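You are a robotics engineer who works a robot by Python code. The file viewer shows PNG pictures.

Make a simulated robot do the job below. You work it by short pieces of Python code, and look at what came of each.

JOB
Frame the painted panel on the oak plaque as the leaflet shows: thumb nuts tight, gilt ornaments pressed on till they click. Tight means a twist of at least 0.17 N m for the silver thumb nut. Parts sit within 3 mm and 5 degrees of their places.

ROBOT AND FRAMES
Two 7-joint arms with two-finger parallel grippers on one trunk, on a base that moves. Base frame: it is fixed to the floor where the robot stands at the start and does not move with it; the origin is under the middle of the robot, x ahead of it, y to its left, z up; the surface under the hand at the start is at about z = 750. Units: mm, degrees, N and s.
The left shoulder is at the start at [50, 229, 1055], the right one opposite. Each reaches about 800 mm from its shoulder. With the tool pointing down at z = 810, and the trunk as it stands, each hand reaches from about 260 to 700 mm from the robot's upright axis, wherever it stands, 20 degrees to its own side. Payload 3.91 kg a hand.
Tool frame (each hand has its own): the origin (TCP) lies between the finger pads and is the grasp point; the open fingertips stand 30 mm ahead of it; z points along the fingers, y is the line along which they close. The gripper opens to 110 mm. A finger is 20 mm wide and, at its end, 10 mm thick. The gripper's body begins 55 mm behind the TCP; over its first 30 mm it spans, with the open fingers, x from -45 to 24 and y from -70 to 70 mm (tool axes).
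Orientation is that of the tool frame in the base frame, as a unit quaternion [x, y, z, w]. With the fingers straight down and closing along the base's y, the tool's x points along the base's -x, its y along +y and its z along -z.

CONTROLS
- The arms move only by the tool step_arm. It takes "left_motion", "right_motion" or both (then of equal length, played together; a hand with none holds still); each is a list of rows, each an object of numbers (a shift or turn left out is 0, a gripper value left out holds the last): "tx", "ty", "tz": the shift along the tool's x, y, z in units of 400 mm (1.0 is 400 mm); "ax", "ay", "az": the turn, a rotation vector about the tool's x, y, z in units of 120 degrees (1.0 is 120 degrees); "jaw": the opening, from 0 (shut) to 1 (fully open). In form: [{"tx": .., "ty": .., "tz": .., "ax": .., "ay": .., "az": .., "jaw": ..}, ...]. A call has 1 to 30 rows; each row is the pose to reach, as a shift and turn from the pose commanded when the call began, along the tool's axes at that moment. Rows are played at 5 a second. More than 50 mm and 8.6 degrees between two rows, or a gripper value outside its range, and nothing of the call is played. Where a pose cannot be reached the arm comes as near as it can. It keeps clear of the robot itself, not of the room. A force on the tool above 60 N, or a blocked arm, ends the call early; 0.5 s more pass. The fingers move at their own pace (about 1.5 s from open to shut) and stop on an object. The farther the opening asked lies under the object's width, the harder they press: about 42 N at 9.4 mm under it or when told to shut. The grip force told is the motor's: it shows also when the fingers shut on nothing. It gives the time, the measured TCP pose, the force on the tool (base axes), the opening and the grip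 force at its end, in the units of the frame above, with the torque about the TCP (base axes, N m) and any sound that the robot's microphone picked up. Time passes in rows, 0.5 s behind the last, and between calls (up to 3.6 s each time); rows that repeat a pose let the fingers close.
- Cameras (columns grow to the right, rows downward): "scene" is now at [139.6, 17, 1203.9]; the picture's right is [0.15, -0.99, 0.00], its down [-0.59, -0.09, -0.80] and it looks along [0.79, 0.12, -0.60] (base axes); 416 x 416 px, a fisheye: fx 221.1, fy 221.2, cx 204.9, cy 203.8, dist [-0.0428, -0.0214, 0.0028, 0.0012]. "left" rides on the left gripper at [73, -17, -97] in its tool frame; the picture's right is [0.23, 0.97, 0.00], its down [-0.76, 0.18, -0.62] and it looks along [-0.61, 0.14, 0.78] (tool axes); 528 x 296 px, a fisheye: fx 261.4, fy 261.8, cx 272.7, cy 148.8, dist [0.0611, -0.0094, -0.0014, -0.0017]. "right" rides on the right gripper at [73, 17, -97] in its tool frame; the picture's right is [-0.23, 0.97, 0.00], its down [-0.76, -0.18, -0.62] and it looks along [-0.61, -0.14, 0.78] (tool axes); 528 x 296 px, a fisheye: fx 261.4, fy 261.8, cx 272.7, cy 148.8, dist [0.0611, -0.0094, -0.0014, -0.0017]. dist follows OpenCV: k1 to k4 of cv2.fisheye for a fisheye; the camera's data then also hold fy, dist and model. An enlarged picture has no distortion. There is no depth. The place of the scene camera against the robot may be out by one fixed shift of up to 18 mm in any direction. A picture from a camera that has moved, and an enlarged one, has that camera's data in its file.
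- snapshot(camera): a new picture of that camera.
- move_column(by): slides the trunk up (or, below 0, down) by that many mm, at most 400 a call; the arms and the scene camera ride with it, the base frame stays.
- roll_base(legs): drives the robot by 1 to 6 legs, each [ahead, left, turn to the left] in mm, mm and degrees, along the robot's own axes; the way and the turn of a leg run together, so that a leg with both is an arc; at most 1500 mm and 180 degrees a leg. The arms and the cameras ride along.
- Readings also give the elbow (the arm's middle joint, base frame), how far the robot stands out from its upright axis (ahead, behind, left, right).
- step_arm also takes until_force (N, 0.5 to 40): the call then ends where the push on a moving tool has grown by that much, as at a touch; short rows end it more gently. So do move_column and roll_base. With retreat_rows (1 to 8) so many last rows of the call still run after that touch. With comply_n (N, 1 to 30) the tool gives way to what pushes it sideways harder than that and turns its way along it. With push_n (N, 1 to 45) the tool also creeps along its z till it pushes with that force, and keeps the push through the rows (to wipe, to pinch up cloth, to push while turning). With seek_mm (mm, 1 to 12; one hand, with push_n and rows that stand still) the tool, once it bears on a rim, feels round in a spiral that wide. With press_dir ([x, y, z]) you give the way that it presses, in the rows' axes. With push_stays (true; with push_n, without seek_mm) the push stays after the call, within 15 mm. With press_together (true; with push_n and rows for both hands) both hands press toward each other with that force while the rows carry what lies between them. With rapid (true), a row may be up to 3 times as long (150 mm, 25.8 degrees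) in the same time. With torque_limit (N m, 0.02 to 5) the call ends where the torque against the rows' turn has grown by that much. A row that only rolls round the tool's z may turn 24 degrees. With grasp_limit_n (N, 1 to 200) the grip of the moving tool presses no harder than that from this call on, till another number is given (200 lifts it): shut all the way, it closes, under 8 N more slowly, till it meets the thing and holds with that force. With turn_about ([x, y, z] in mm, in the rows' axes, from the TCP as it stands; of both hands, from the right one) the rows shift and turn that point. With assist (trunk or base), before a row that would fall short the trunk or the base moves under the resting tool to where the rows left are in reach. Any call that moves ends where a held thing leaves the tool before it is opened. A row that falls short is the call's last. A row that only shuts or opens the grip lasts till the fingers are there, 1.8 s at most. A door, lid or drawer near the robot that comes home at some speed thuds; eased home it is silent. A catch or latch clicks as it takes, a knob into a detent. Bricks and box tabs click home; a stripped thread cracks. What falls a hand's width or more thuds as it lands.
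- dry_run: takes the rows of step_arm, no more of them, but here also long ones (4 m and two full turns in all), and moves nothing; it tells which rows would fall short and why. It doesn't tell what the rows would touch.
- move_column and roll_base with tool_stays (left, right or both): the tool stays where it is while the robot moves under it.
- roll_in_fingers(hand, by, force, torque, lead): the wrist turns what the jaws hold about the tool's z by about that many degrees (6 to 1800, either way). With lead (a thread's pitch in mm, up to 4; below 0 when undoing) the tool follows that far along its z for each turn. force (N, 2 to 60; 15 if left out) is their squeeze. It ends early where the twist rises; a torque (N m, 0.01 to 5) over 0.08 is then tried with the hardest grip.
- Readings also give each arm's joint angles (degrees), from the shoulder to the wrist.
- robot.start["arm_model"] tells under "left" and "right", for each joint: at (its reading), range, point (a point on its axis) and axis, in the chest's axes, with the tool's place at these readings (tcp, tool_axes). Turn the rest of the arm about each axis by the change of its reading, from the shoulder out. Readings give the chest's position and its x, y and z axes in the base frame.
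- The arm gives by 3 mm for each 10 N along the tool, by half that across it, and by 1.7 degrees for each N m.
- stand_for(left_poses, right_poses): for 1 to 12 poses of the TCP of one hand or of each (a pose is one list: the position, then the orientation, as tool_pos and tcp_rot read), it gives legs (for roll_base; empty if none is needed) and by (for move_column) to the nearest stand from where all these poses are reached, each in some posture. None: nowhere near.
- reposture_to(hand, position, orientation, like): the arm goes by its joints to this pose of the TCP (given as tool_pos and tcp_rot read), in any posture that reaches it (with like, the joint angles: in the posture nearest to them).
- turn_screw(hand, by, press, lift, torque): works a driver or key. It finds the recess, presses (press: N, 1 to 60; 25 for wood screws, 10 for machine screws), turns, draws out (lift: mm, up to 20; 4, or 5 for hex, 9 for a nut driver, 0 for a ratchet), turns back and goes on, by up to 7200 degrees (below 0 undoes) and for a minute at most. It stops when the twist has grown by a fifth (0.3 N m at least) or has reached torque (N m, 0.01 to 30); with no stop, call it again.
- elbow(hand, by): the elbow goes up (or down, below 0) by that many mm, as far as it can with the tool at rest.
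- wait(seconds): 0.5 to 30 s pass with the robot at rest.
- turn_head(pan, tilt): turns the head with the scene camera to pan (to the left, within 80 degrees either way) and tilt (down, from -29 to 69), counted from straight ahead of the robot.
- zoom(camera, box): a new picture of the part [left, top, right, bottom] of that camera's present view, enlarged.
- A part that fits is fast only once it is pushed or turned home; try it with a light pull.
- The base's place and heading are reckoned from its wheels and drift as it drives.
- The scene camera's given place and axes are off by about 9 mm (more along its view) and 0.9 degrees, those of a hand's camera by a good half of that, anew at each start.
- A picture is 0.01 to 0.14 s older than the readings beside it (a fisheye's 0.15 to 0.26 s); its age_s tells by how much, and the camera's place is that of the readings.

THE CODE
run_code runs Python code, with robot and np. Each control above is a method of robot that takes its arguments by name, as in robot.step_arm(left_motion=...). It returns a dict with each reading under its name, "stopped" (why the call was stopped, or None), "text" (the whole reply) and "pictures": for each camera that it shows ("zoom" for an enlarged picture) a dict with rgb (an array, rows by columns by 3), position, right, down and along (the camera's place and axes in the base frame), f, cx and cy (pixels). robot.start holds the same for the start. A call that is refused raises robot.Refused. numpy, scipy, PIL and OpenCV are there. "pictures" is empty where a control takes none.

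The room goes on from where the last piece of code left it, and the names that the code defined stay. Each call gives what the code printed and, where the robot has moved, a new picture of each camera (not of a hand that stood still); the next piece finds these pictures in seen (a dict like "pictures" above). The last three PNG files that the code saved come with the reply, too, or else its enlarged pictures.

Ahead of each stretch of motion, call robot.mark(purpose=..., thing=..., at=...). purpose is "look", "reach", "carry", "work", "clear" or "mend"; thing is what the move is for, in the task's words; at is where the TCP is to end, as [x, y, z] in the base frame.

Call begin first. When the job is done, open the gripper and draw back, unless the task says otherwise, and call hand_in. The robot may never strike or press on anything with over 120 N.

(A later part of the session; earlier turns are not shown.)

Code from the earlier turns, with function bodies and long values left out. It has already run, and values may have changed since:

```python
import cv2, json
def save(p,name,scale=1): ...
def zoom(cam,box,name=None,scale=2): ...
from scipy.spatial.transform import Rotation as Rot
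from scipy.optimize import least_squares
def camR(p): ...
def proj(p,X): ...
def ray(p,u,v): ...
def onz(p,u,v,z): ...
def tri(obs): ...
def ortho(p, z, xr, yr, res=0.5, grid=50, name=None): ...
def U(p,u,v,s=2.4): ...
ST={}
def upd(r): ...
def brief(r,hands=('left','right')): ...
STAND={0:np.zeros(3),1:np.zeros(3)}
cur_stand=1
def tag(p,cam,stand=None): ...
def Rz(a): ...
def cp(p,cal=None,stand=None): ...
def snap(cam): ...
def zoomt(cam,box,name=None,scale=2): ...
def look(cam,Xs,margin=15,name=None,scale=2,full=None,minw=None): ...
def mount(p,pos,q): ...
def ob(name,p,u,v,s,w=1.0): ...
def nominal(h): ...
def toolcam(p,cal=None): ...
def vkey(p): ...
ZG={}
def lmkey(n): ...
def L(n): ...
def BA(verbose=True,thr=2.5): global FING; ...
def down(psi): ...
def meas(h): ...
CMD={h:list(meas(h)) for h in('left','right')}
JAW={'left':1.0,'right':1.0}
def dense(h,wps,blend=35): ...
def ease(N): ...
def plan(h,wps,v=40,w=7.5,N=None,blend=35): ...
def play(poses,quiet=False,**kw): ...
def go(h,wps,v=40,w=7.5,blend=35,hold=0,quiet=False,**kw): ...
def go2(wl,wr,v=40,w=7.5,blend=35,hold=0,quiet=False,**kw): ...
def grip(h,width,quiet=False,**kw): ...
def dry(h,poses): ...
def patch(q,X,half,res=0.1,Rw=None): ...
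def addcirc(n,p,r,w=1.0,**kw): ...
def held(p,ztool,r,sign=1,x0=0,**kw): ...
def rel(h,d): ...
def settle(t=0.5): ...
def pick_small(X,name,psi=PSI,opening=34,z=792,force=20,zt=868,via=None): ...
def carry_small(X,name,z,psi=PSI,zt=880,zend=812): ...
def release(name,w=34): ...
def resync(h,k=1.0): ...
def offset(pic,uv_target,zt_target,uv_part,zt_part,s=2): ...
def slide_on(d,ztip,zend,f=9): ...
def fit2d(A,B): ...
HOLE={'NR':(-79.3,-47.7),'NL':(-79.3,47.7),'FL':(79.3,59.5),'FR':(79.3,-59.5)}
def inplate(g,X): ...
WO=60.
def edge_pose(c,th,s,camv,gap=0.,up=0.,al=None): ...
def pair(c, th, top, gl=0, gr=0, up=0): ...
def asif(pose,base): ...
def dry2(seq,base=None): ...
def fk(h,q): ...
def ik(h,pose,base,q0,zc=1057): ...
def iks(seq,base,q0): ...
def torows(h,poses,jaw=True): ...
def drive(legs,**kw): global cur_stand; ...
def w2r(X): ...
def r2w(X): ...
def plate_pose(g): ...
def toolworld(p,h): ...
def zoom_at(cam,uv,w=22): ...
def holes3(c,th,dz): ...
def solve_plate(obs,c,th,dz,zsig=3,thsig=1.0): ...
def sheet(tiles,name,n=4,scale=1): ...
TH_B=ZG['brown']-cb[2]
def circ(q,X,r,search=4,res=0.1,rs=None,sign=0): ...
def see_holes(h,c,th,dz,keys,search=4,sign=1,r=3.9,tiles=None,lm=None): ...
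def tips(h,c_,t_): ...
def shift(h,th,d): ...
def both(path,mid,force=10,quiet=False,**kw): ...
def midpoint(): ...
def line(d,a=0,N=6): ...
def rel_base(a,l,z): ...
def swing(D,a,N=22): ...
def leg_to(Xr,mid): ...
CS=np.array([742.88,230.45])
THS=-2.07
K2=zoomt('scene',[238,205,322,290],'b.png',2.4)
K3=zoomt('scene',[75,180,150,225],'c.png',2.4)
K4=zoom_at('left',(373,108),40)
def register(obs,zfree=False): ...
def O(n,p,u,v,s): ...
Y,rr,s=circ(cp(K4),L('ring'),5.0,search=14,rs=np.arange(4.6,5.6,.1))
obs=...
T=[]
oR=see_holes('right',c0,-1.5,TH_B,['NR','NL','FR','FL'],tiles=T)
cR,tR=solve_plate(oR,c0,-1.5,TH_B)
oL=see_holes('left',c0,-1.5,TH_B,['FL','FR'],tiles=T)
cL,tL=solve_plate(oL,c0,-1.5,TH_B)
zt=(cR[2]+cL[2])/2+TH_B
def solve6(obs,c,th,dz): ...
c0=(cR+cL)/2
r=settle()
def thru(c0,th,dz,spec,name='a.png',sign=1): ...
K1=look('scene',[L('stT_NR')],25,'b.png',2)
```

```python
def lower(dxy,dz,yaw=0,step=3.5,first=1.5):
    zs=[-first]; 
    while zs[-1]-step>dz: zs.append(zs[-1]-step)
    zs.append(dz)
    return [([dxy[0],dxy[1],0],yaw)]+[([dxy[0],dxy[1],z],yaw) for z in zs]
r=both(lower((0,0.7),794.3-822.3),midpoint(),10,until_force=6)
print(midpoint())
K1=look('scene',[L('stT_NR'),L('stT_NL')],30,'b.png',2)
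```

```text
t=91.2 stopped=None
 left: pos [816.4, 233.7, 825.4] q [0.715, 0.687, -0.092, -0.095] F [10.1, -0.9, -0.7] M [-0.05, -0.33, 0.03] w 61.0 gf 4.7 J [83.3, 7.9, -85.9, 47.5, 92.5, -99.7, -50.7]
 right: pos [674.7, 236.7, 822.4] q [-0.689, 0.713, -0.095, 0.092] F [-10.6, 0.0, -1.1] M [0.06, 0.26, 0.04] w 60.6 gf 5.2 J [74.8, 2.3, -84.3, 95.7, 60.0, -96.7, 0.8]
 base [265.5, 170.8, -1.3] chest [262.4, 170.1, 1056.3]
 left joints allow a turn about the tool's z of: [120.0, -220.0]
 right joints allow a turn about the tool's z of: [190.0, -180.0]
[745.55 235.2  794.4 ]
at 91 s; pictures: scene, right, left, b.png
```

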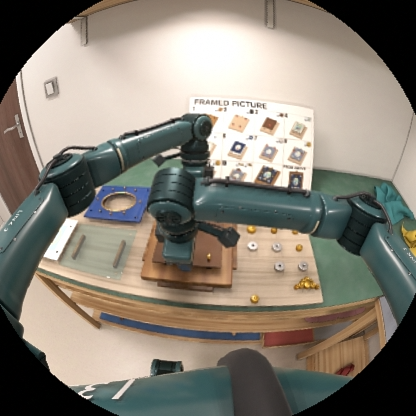

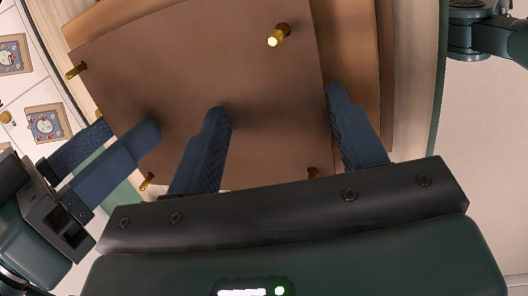

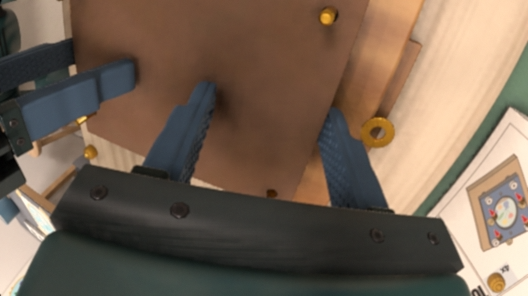

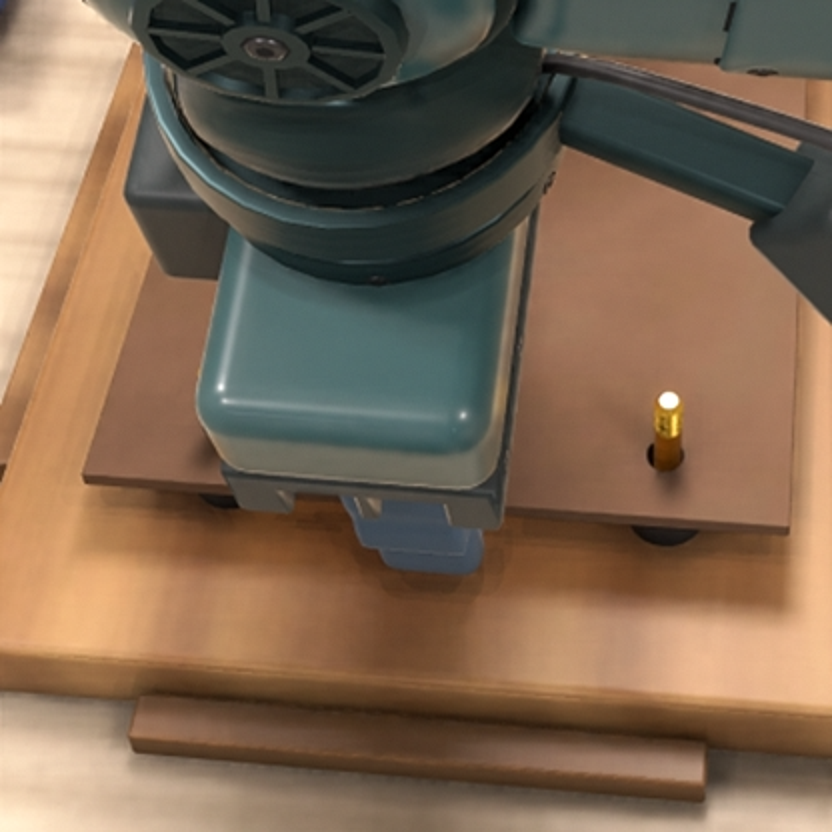

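```python
def let_go(name,th,top,out=14):
    u=Rz(th)@[1,0,0]; s={'left':1 if top=='left' else -1}; s['right']=-s['left']
    robot.mark(purpose='clear',thing=name,at=[float(x) for x in CMD['right'][0]+[0,0,70]])
    ps={h:[(CMD[h][0]+s[h]*u*out*k,CMD[h][1],JAW[h]) for k in (0.2,0.45,0.75,1)] for h in CMD}
    r=play(ps,quiet=True)
    for h in CMD: resync(h)
    brief(r); return r
r=let_go('brown backing board',-1.87,'left')
cs=w2r([*CS,794]); ths=THS-STAND[cur_stand][2]
def formation(keys,top,n=6):
    """keys: list of (centre, yaw, gap left, gap right); waypoints for both hands"""
    wl=[];wr=[]
    for (c0,t0,a0,b0),(c1,t1,a1,b1) in zip(keys[:-1],keys[1:]):
        m=n if abs(t1-t0)>10 else 1
        for k in np.arange(1,m+1)/m:
            p=pair(np.array(c0)+(np.array(c1)-c0)*k,t0+(t1-t0)*k,top,a0+(a1-a0)*k,b0+(b1-b0)*k); wl.append((*p['left'],WO)); wr.append((*p['right'],WO))
    return wl,wr
cpn,thp=plate_pose('paint'); print(cpn,thp)
nb=rel_base(0,0,0); bh=ST['robot x, y, heading'][2]; print(Rz(-bh)@(cpn-nb))
keys=[(cs,ths,10,10),(cs+[0,0,55],ths,12,12),(rel_base(452,70,855),ths+90,14,6)]
wl,wr=formation(keys,'left')
dry2([{'left':a[:2],'right':b_[:2]} for a,b_ in zip(wl,wr)]+[pair(rel_base(425,70,772),ths+90,'left')])
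```

```text
t=92.4 stopped=None
 left: pos [826.2, 233.7, 823.3] q [0.714, 0.686, -0.096, -0.103] F [-0.1, 0.4, -0.3] M [0.0, 0.03, 0.01] w 59.8 gf 0.1 J [83.5, 4.3, -86.0, 39.7, 92.2, -100.6, -55.1]
 right: pos [662.5, 236.1, 823.0] q [-0.685, 0.714, -0.101, 0.098] F [0.6, -0.4, -0.3] M [0.0, 0.03, -0.05] w 59.1 gf 0.1 J [74.5, 2.4, -84.7, 98.5, 59.0, -97.9, 3.4]
 base [265.5, 170.8, -1.3] chest [262.4, 170.1, 1056.4]
 left joints allow a turn about the tool's z of: [110.0, -220.0]
 right joints allow a turn about the tool's z of: [180.0, -180.0]
[701.08 678.63 772.72] 88.12403430618872
[423.95 517.59 772.72]
every row is in reach
at 92 s; pictures: scene, right, left
```

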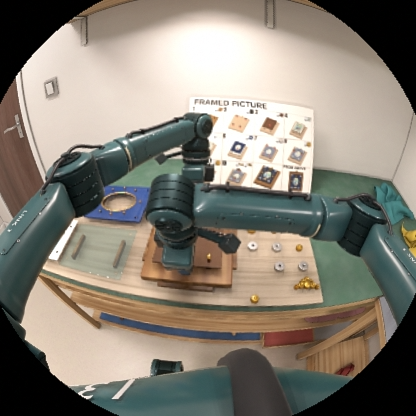

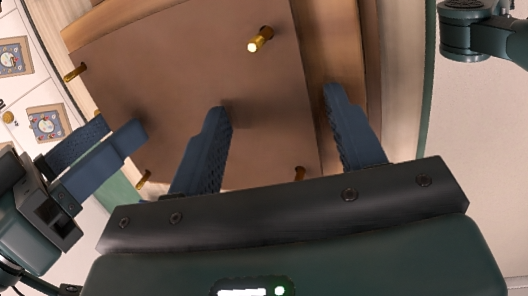

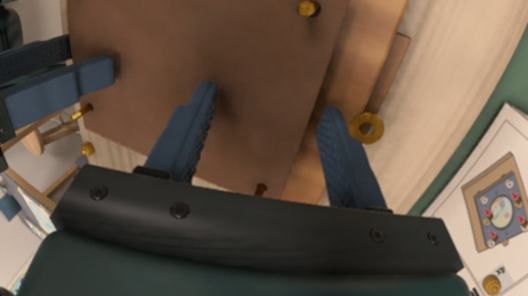

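```python
robot.mark(purpose='reach',thing='painted panel',at=[698,600,804])
keys=[(cs,ths,10,10),(cs+[0,0,55],ths,12,12),(rel_base(430,70,850),ths+90,14,6)]
wl,wr=formation(keys,'left')
r=go2(wl,wr,v=35,w=7.5,quiet=True); print(r['stopped'])
r=drive([[-4,450,0]])
r=settle()
for h in CMD: resync(h)
M1=zoomt('scene',[150,200,250,290],'a.png',2.4); M2=zoomt('scene',[225,180,335,295],'b.png',2.4)
for n,p in (('paint_NR',M1),('paint_NL',M1),('blue_NL',M2),('glass_NR',M2)): print(n,proj(cp(p),L(n))[0]*2.4+.7)
```

```text
None
t=100.3 stopped=None
 left: pos [711.5, 756.3, 881.1] q [0.02, 0.99, -0.142, -0.003] F [-0.1, 0.0, -0.4] M [-0.04, 0.01, -0.02] w 59.8 gf 0.1 J [81.4, 50.1, -77.8, 109.5, 95.1, -83.2, 57.8]
 right: pos [708.1, 593.1, 881.5] q [0.99, -0.02, 0.001, -0.14] F [-0.8, 0.8, -0.6] M [0.01, 0.04, 0.05] w 59.1 gf 0.0 J [79.8, 24.0, -76.0, 100.6, 86.7, -85.6, -104.3]
 base [278.1, 612.8, -1.8] chest [272.2, 611.1, 1054.6]
{'left': array([713.79, 755.44, 881.28]), 'right': array([707.43, 591.54, 880.51])}
paint_NR [711.38 771.75]
paint_NL [ -8.96 764.13]
blue_NL [105.72 307.76]
glass_NR [708.83 839.85]
at 101 s; pictures: scene, right, left, a.png, b.png
```

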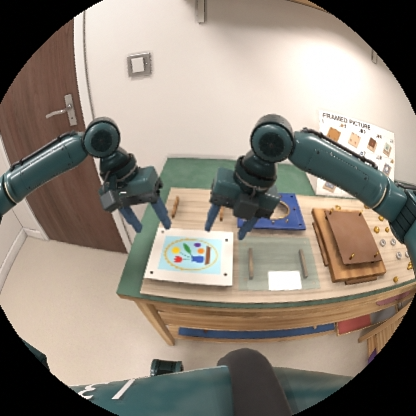

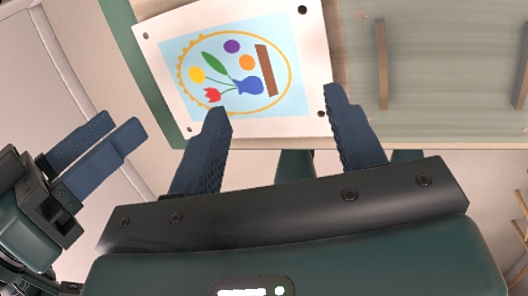

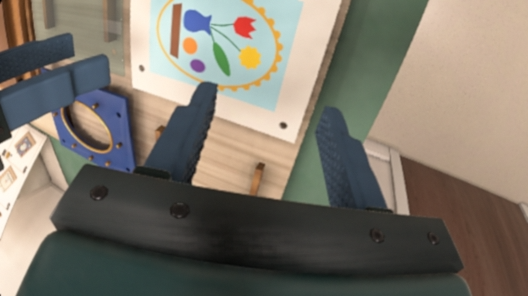

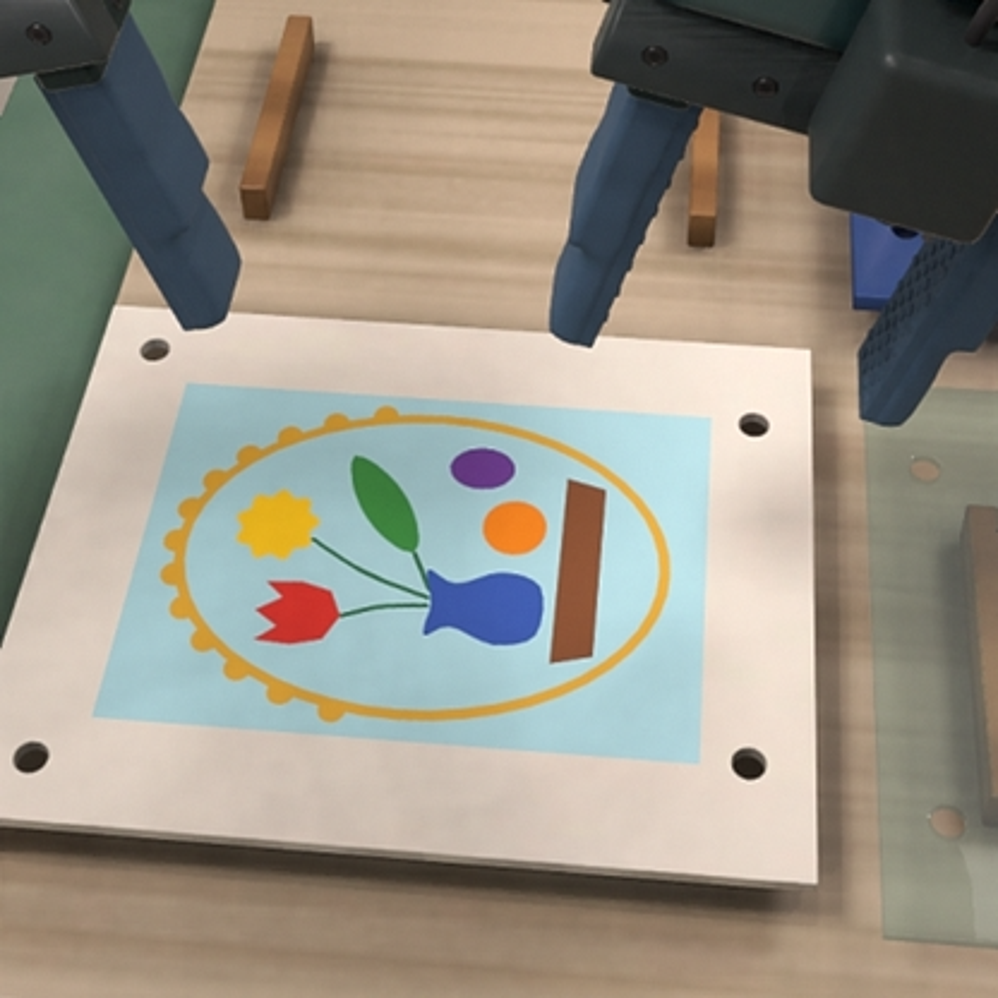

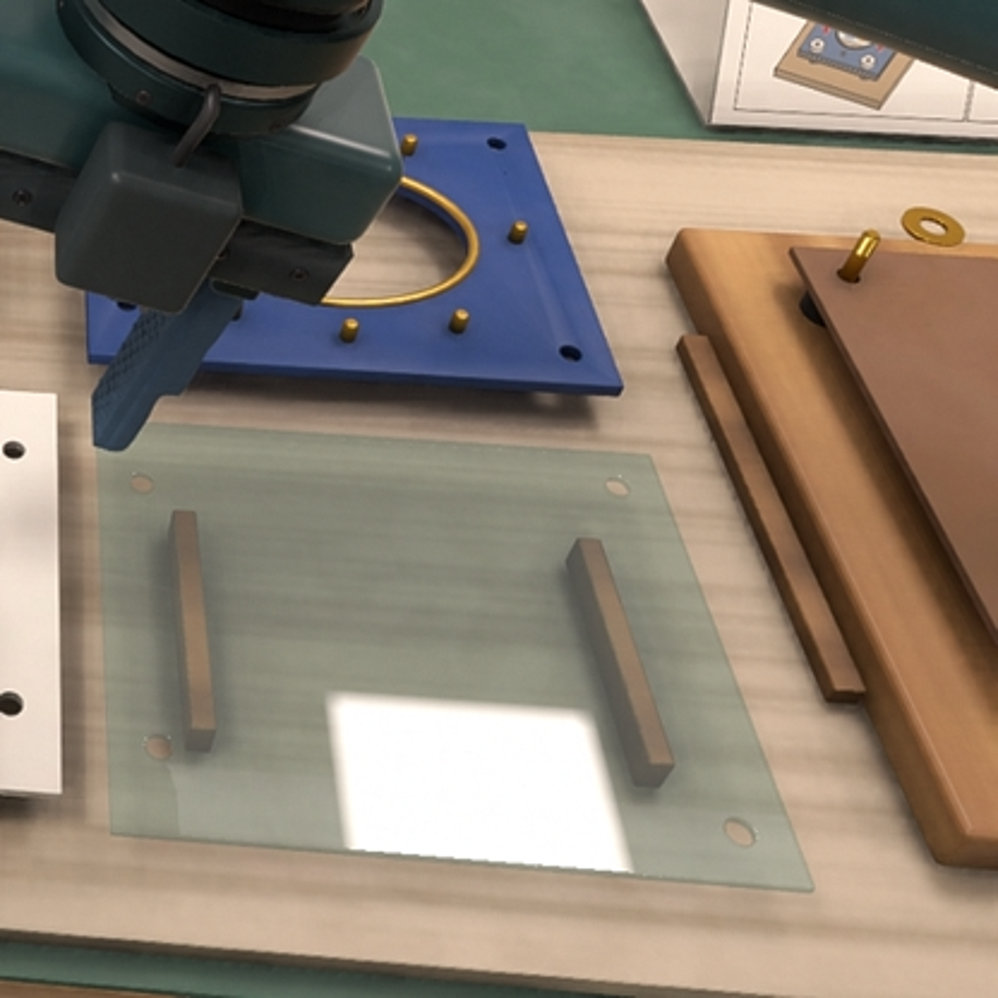

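```python
register([O('paint_FL',M1,155,349,2.4),O('paint_FR',M1,753,424,2.4),O('paint_NL',M1,30,757,2.4),O('paint_NR',M1,749,763,2.4),O('blue_NR',M2,570,352,2.4),O('blue_FR',M2,496,143,2.4),O('glass_NR',M2,739,831,2.4),O('glass_FR',M2,617,486,2.4),O('ring',M2,932,226,2.4)])
cpn,thp=plate_pose('paint'); print(cpn,thp); TH_P=ZG['paint']-cpn[2]
b=pair(cpn,thp,'left',gl=12,gr=3.8,up=16)
r=go2([(*b['left'],WO)],[(*b['right'],WO)],v=25,quiet=True)
r=settle(); brief(r)
def hold_view(c,th,dz,kr,kl,sign=1,search=4,name='a.png'):
    T=[]
    oR=see_holes('right',c,th,dz,kr,tiles=T,sign=sign,search=search); cR,tR=solve_plate(oR,c,th,dz); tipR=tips('right',cR,tR)
    oL=see_holes('left',c,th,dz,kl,tiles=T,sign=sign,search=search); cL,tL=solve_plate(oL,c,th,dz); tipL=tips('left',cL,tL)
    sheet(T,name); return cR,tR,tipR,cL,tL,tipL,oR,oL
cR,tR,tipR,cL,tL,tipL,oR,oL=hold_view(cpn,thp,TH_P,['NR','NL','FR','FL'],['FL','FR','NR'])
J1=look('right',[r2w(cpn)+[0,-100,5]],22,'b.png',1.5)
```

```text
stand [-5.86  6.69 -0.4 ] res [[-0.3, 0.4], [0.2, 0.1], [0.2, 0.2], [0.1, 0.0], [-0.0, 0.2], [-0.2, -0.1], [-1.1, -0.3], [-0.1, 0.0], [2.2, -0.7]]
[703.35 670.43 772.72] 88.32676835381324
t=102.7 stopped=None
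 left: pos [706.2, 752.9, 819.1] q [0.017, 0.99, -0.141, -0.002] F [-0.9, 1.0, 0.3] M [-0.01, 0.0, 0.0] w 59.8 gf 0.0 J [74.6, 50.4, -80.8, 110.2, 88.4, -76.9, 57.8]
 right: pos [701.7, 595.6, 818.7] q [0.99, -0.016, 0.0, -0.14] F [0.3, -0.8, -0.1] M [-0.03, -0.03, 0.02] w 59.1 gf 0.1 J [73.6, 24.3, -79.9, 100.8, 80.3, -80.3, -105.4]
 base [278.1, 612.5, -1.8] chest [272.6, 610.1, 1055.9]
right NR off [ 1.2 -0.5] r 3.8 s 5.26
right NL off [ 2.1 -0.3] r 3.8 s 4.49
right FR off [ 1.5 -2.4] r 3.8 s 3.67
right FL off [ 2.6 -1.9] r 3.8 s 3.84
plate [704.47 670.44 771.24  88.16] d [ 1.12  0.01 -1.48 -0.17] res 0.09962881494518795
right pad tip in plate frame [-94.97   0.52  10.44]
left FL off [1.4 0.1] r 3.7 s 4.72
left FR off [ 0.  -0.4] r 3.8 s 3.69
left NR off [-0.3  1.3] r 3.8 s 3.86
plate [704.55 670.08 771.23  88.09] d [ 1.2  -0.35 -1.49 -0.23] res 0.09392309965784089
left pad tip in plate frame [103.17   1.05  10.72]
at 103 s; pictures: scene, right, left, a.png, b.png
```

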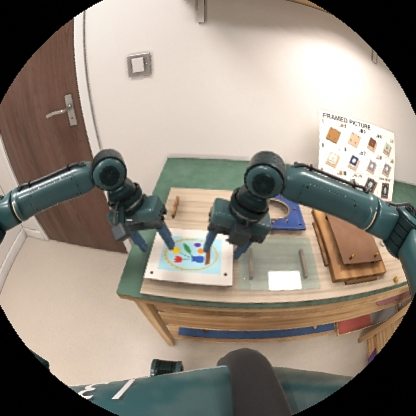

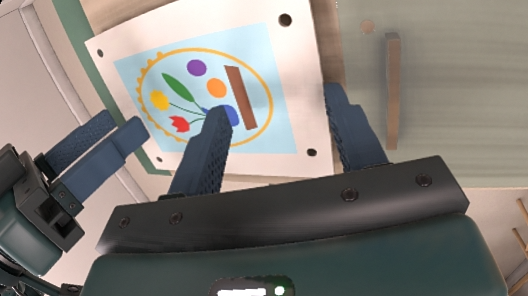

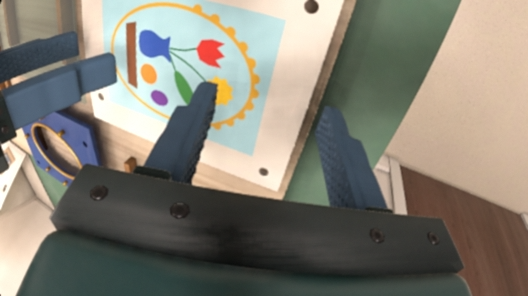

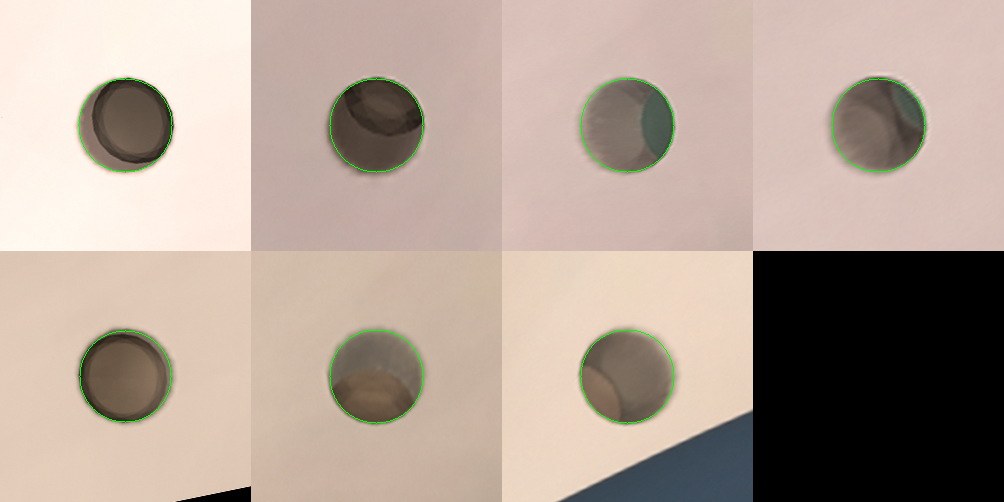

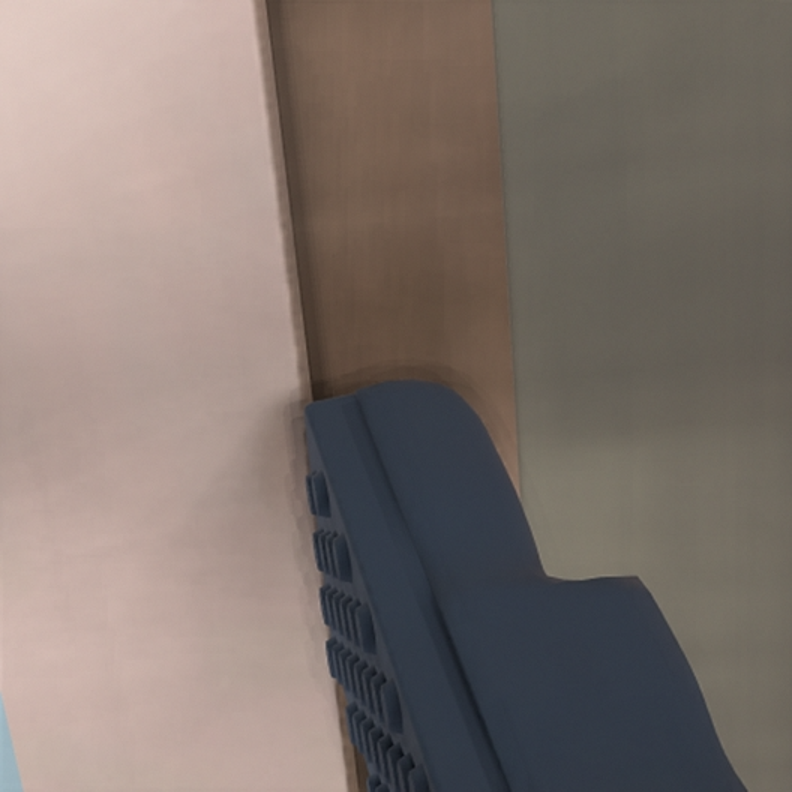

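```python
wr=[(shift('right',tR,np.array([-96.2,0,7])-tipR),),(shift('right',tR,np.array([-96.2,0,3])-tipR),),(shift('right',tR,np.array([-91.0,0,-4.8])-tipR),)]
wl=[(shift('left',tL,np.array([101,0,5])-tipL),),(shift('left',tL,np.array([99,0,-1])-tipL),),(shift('left',tL,np.array([96,0,-4.8])-tipL),)]
r=go2(wl,wr,v=3.5,blend=2,until_force=4)
if not r['stopped']:
    r=both([([0,0,0],0)]*6,midpoint(),10)
    c0=(cR+cL)/2+Rz(tR)@[1.5,0,0]
    cR,tR,tipR,cL,tL,tipL,oR,oL=hold_view(c0,tR,TH_P,['NR','NL','FR','FL'],['FL','FR'])
```

```text
t=104.6 stopped=None
 left: pos [705.4, 746.7, 804.8] q [0.016, 0.99, -0.141, -0.001] F [-0.5, 0.4, 0.2] M [-0.01, -0.01, 0.0] w 59.8 gf 0.1 J [73.1, 49.1, -81.6, 109.4, 86.5, -75.5, 58.2]
 right: pos [702.9, 600.3, 805.1] q [0.99, -0.017, 0.0, -0.14] F [-0.5, -0.6, -0.3] M [-0.01, 0.02, 0.01] w 59.1 gf 0.4 J [72.3, 23.3, -80.8, 99.3, 78.8, -79.0, -105.9]
 base [278.1, 612.5, -1.8] chest [272.7, 610.1, 1055.9]
 left joints allow a turn about the tool's z of: [230.0, -110.0]
 right joints allow a turn about the tool's z of: [300.0, -60.0]
t=106.0 stopped=None
 left: pos [705.1, 744.9, 803.6] q [0.014, 0.991, -0.132, -0.001] F [0.4, 9.4, 0.9] M [0.33, -0.03, -0.03] w 60.9 gf 4.6 J [73.3, 48.4, -81.8, 109.3, 85.8, -76.3, 59.2]
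 right: pos [702.6, 602.3, 803.8] q [0.991, -0.017, 0.001, -0.132] F [-0.9, -10.4, 1.4] M [-0.33, -0.03, 0.05] w 60.2 gf 4.3 J [72.5, 22.5, -81.1, 98.8, 78.6, -79.8, -105.4]
 base [278.1, 612.5, -1.8] chest [272.5, 610.0, 1055.9]
 left joints allow a turn about the tool's z of: [230.0, -110.0]
 right joints allow a turn about the tool's z of: [300.0, -60.0]
right NR off [-0.9  2.3] r 3.8 s 5.08
right NL off [-1.3  2.4] r 3.9 s 4.53
right FR off [-0.8  3.1] r 3.9 s 3.56
right FL off [-1.1  2.8] r 3.8 s 3.81
plate [703.81 673.95 771.74  88.15] d [-0.75  2.19  0.51 -0.01] res 0.1167331136958415
right pad tip in plate frame [-92.85  -0.98  -4.78]
left FL off [-1.1  1.8] r 3.7 s 4.73
left FR off [-1.   1.7] r 3.8 s 3.67
plate [703.38 673.51 771.34  88.12] d [-1.18  1.76  0.11 -0.05] res 0.0010723203881712376
left pad tip in plate frame [92.94  0.67 -4.67]
at 106 s; pictures: scene, right, left, a.png
```

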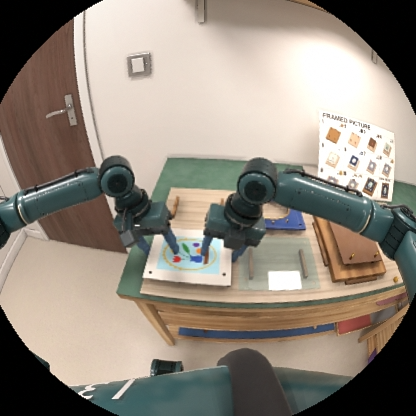

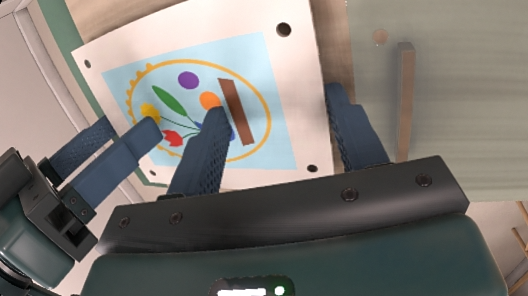

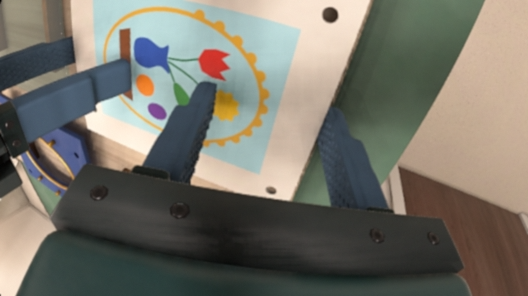

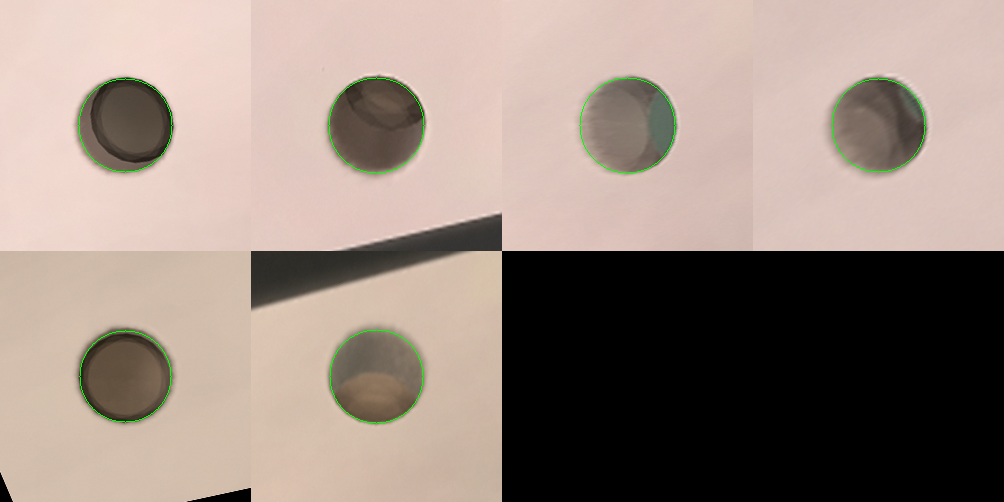

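```python
def swing(D,a,N=21,lead=3):
    s=np.r_[np.zeros(lead),ease(N)[0]]; z=np.r_[ease(12)[0],np.ones(len(s)-12)]
    return [(np.array([D[0]*k,D[1]*k,D[2]*zz]),a*k) for k,zz in zip(s,z)]
def pivot(c):
    n=meas('left')[0]-meas('right')[0]; n[2]=0; return np.array(c)-5*n/np.linalg.norm(n)
def over_plaque_rel(left):
    bx,by,bh=ST['robot x, y, heading']; d=Rz(-(THS-STAND[cur_stand][2]))@(w2r([*CS,0])-[bx,by,0]); return rel_base(d[0],left,843)
robot.mark(purpose='carry',thing='painted panel',at=[675,233,833])
c0=(cR+cL)/2; tgt=over_plaque_rel(75); print(c0,tgt)
r=both(swing(tgt-c0,-90.0),pivot(c0),10)
if not r['stopped']:
    d=leg_to(w2r([*CS,0]),midpoint()); print(d)
    r=drive([[0,float(d[1])-8,0]]); r=settle()
    for h in CMD: Q=CMD[h][1]; resync(h); CMD[h][1]=Q
    K1=zoomt('scene',[140,215,240,295],'a.png',2.4); K2=zoomt('scene',[238,205,322,290],'b.png',2.4); K3=zoomt('scene',[75,180,150,225],'c.png',2.4)
    K4=zoom_at('left',(373,108),40)
```

```text
[703.59 673.73 771.54] [762.06 672.33 843.  ]
t=111.3 stopped=None
 left: pos [834.5, 669.5, 875.9] q [0.71, 0.691, -0.094, -0.097] F [11.0, -0.3, -0.1] M [0.02, -0.32, -0.03] w 60.8 gf 5.5 J [87.1, 5.9, -81.0, 44.0, 91.4, -106.1, -50.7]
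 right: pos [691.2, 671.9, 874.8] q [-0.693, 0.708, -0.096, 0.094] F [-11.4, -0.4, 0.2] M [0.0, 0.34, -0.03] w 60.7 gf 5.5 J [78.2, 1.9, -77.8, 96.2, 63.5, -102.6, -2.1]
 base [278.1, 612.5, -1.8] chest [272.7, 610.0, 1055.9]
 left joints allow a turn about the tool's z of: [120.0, -220.0]
 right joints allow a turn about the tool's z of: [180.0, -170.0]
[   0.   -443.75    0.  ]
t=115.8 stopped=None
 left: pos [815.1, 206.9, 876.6] q [0.717, 0.684, -0.092, -0.097] F [11.0, 0.4, 0.0] M [-0.03, -0.34, -0.02] w 60.8 gf 5.5 J [87.1, 5.9, -81.0, 44.0, 91.4, -106.0, -50.7]
 right: pos [673.4, 211.9, 874.6] q [-0.686, 0.716, -0.096, 0.094] F [-10.2, 0.2, -0.8] M [-0.01, 0.31, -0.01] w 60.7 gf 5.4 J [78.2, 1.9, -77.8, 96.1, 63.5, -102.6, -1.9]
 base [261.2, 155.6, -2.5] chest [255.9, 156.7, 1055.7]
{'left': array([816.49, 205.87, 875.5 ]), 'right': array([676.83, 209.98, 874.3 ])}
at 116 s; pictures: scene, right, left, a.png, b.png, c.png
```

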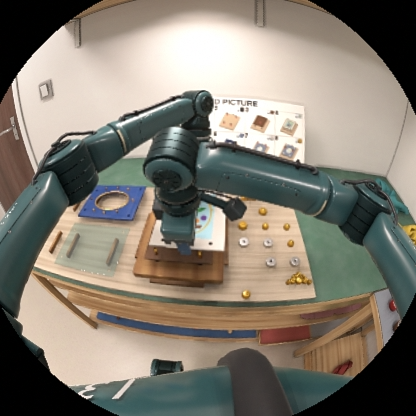

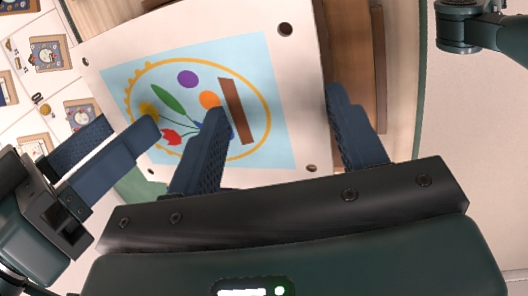

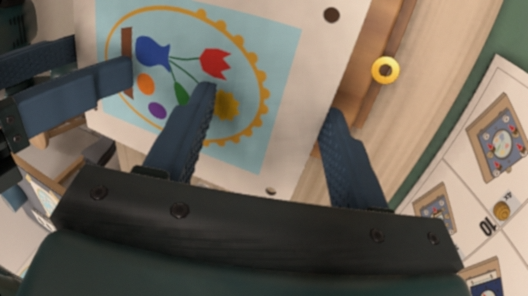

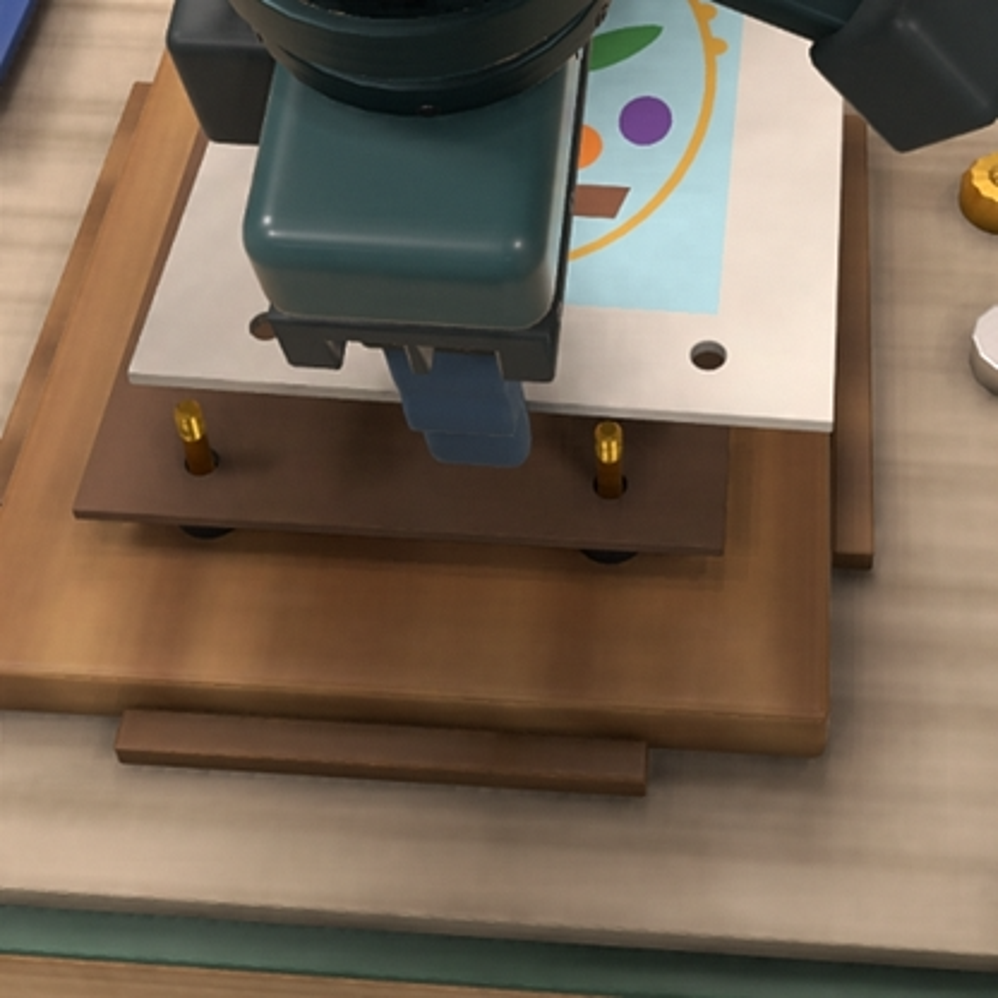

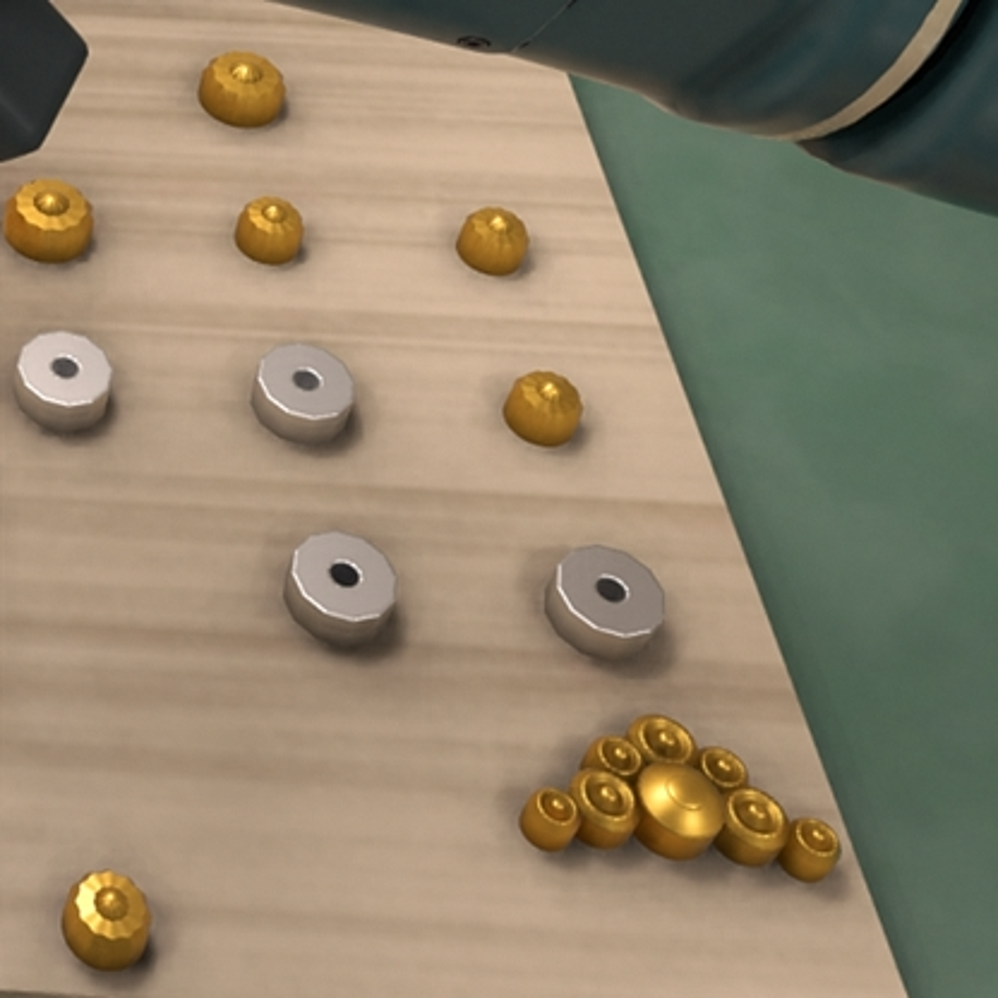

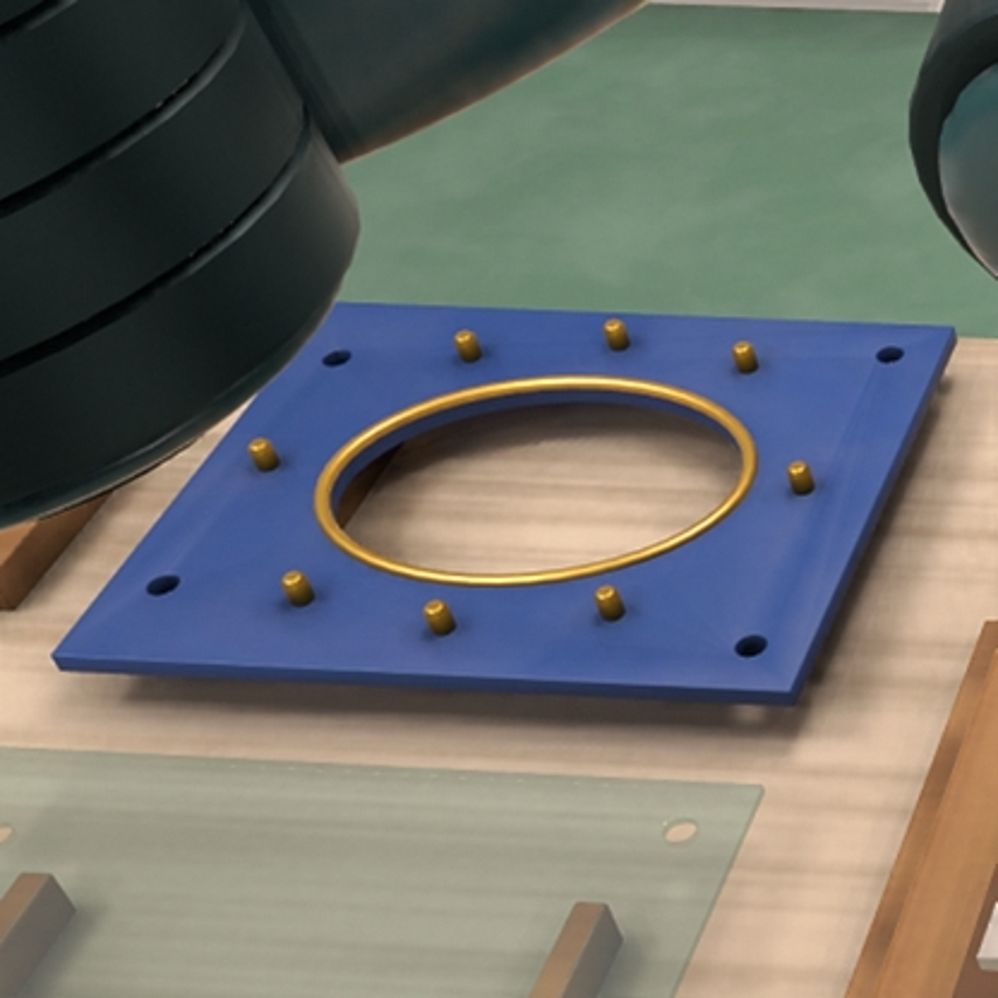

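```python
register([O('stT_NR',K1,608,429,2.4),O('stT_NL',K1,186,409,2.4),O('nut_1',K2,344,574,2.4),O('nut_2',K2,65,367,2.4),O('nut_3',K2,307,379,2.4),O('nut_4',K2,611,588,2.4),O('blue_NR',K3,751,646,2.4),O('blue_NL',K3,163,585,2.4),O('blue_FL',K3,337,357,2.4),O('blue_FR',K3,889,354,2.4),O('glass_FR',K3,680,830,2.4)])
def held_pose(dz,kr,kl,sign=1):
    c0=midpoint(); d=meas('left')[0]-meas('right')[0]; 
    if TOP=='right': d=-d
    th=np.degrees(np.arctan2(d[1],d[0])); T=[]; xs=[]
    for h,ks in(('right',kr),('left',kl)):
        o=see_holes(h,c0,th,dz,ks,tiles=T,sign=sign)
        x=solve6(o,c0,th,dz) if len(ks)>2 else np.r_[np.hstack(solve_plate(o,c0,th,dz)),0,0]
        tips(h,x[:3],x[3]); xs.append(x)
    sheet(T,'c.png'); return (xs[0][:3]+xs[1][:3])/2,(xs[0][3]+xs[1][3])/2
TOP='left'
c0,t0=held_pose(TH_P,['NR','NL','FR','FL'],['FL','FR'])
tg=w2r([*CS,822.3]); tt=THS-STAND[cur_stand][2]; print(c0,t0,tg,tt)
print('scene NR hole',onz(*U(cp(K1),709,355),c0[2]+TH_P),'by hands',r2w(holes3(c0,t0,TH_P)['NR']))
D=tg-c0
path=[(np.array([D[0]*k,D[1]*k,D[2]*k**1.6]),(tt-t0)*k) for k in ease(6)[0]]
r=both(path,pivot(c0),10,quiet=True); r=settle(); brief(r)
res=thru(midpoint(),tt,TH_P,{'right':['NR','NL','FR','FL'],'left':['FL','FR']})
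```

```text
stand [-3.12 -0.12 -0.3 ] res [[0.1, -0.3], [0.2, -1.0], [-0.3, -0.0], [-0.2, 0.1], [-0.6, 0.2], [-0.4, 0.2], [0.1, 0.2], [-0.0, 0.2], [0.1, 0.5], [0.5, 0.3], [0.5, 0.5]]
right NR off [-1.2  0.3] r 3.7 s 4.78
right NL off [ 0.5 -2.8] r 3.7 s 3.89
right FR off [-2.8 -2.5] r 3.8 s 3.92
right FL off [-1.7 -4. ] r 3.6 s 2.47
plate6 xyz yaw pitch roll [744.78 208.31 843.72  -3.14  -0.56  -0.37] res 0.30043652904306756
right pad tip in plate frame [-92.72  -0.74  -6.12]
left FL off [ 1.  -0.4] r 3.7 s 4.68
left FR off [-1.6  0.3] r 3.8 s 3.26
plate [744.   210.43 845.49  -3.27] d [-0.25  1.33 -0.61 -1.25] res 0.0208056273633552
left pad tip in plate frame [92.57  0.47 -5.88]
[744.39 209.37 844.61] -3.201332270193407 [746.09 233.13 822.3 ] -1.767387265443818
scene NR hole [659.   163.51 848.92] by hands [658.68 163.85 848.92]
t=118.6 stopped=None
 left: pos [818.5, 230.9, 855.2] q [0.71, 0.692, -0.092, -0.094] F [9.2, -0.2, 1.2] M [0.04, -0.24, -0.06] w 60.8 gf 4.5 J [84.5, 10.3, -80.9, 47.6, 90.2, -104.2, -50.8]
 right: pos [675.8, 235.1, 853.3] q [-0.694, 0.708, -0.094, 0.094] F [-8.5, -0.9, 0.1] M [-0.01, 0.32, -0.03] w 60.3 gf 4.5 J [76.6, -1.6, -80.2, 91.7, 61.1, -99.7, -3.2]
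 base [261.2, 155.4, -2.5] chest [255.9, 156.3, 1055.7]
right NR off [-0.7  0. ] r 3.7 s 4.11
right NL off [-0.6 -2.9] r 3.7 s 4.47
right FR off [-1.9  0. ] r 3.8 s 3.49
right FL off [-3.1 -2.3] r 3.7 s 3.81
plate6 xyz yaw pitch roll [747.52 233.35 822.24  -1.97  -0.53  -0.48] res 0.03810811577886528
left FL off [ 0.4 -0.1] r 3.6 s 5.19
left FR off [-0.1  0.4] r 3.8 s 3.55
plate [747.29 233.19 824.24  -2.01] d [ 0.14  0.19 -0.51 -0.24] res 0.004678070666439159
at 119 s; pictures: scene, right, left, c.png, a.png
```

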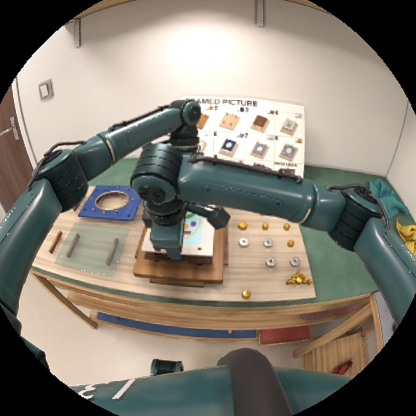

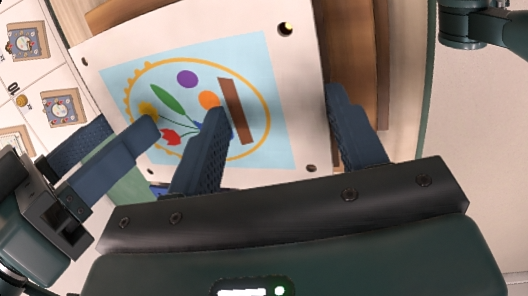

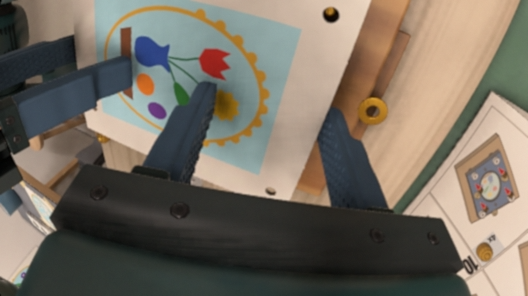

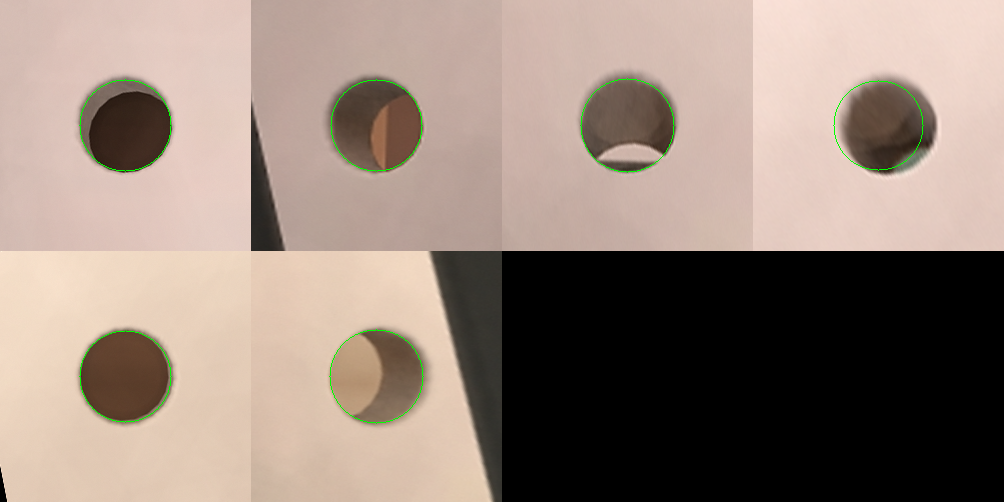

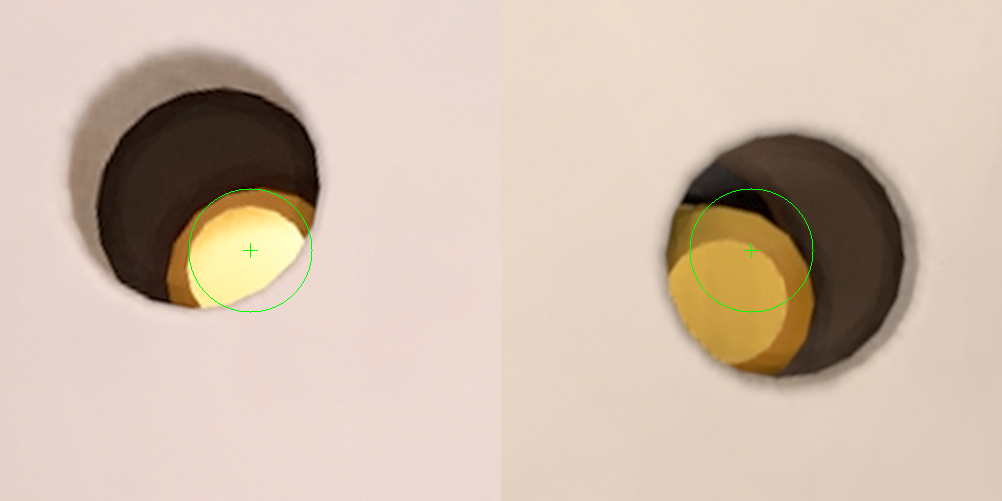

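```python
r=both(lower((-1.1,0.4),806.2-823.2,yaw=0.37),pivot(midpoint()),10,until_force=6)
print(midpoint())
if not r['stopped']:
    def let_go(name,th,top,out=14,ks=(0.15,0.3,0.4,0.5,0.6,0.8,1)):
        u=Rz(th)@[1,0,0]; s={'left':1 if top=='left' else -1}; s['right']=-s['left']
        robot.mark(purpose='clear',thing=name,at=[float(x) for x in CMD['right'][0]+[0,0,60]])
        ps={h:[(CMD[h][0]+s[h]*u*out*k,CMD[h][1],JAW[h]) for k in ks] for h in CMD}
        r=play(ps,quiet=True)
        for h in CMD: resync(h)
        brief(r); return r
    r=let_go('painted panel',tt,'left')
    K1=look('scene',[L('stT_NR'),L('stT_NL')],35,'b.png',2.4)
```

```text
t=120.4 stopped=None
 left: pos [816.9, 232.8, 838.6] q [0.706, 0.695, -0.094, -0.095] F [9.9, 0.6, -0.6] M [0.02, -0.33, -0.04] w 61.1 gf 5.1 J [82.9, 10.5, -81.0, 47.8, 89.5, -102.8, -50.5]
 right: pos [673.8, 235.6, 835.2] q [-0.696, 0.705, -0.096, 0.096] F [-10.5, 0.0, -0.5] M [-0.02, 0.3, -0.07] w 60.4 gf 5.1 J [75.1, -1.2, -81.7, 91.9, 59.5, -98.1, -3.3]
 base [261.2, 155.4, -2.5] chest [255.9, 156.3, 1055.7]
 left joints allow a turn about the tool's z of: [120.0, -220.0]
 right joints allow a turn about the tool's z of: [190.0, -170.0]
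[745.35 234.2  807.4 ]
t=122.2 stopped=None
 left: pos [827.8, 231.3, 836.8] q [0.706, 0.694, -0.1, -0.1] F [-0.1, 0.7, -0.1] M [0.0, -0.02, 0.01] w 59.8 gf 0.1 J [83.4, 6.8, -81.2, 39.7, 89.1, -103.4, -54.9]
 right: pos [664.0, 233.6, 837.4] q [-0.694, 0.705, -0.102, 0.102] F [-0.6, -0.7, -0.1] M [-0.01, 0.03, 0.02] w 59.2 gf 0.0 J [74.8, -1.0, -82.0, 94.5, 58.7, -99.1, -1.1]
 base [261.2, 155.4, -2.5] chest [255.8, 156.3, 1055.7]
 left joints allow a turn about the tool's z of: [110.0, -220.0]
 right joints allow a turn about the tool's z of: [190.0, -180.0]
at 122 s; pictures: scene, right, left, b.png
```

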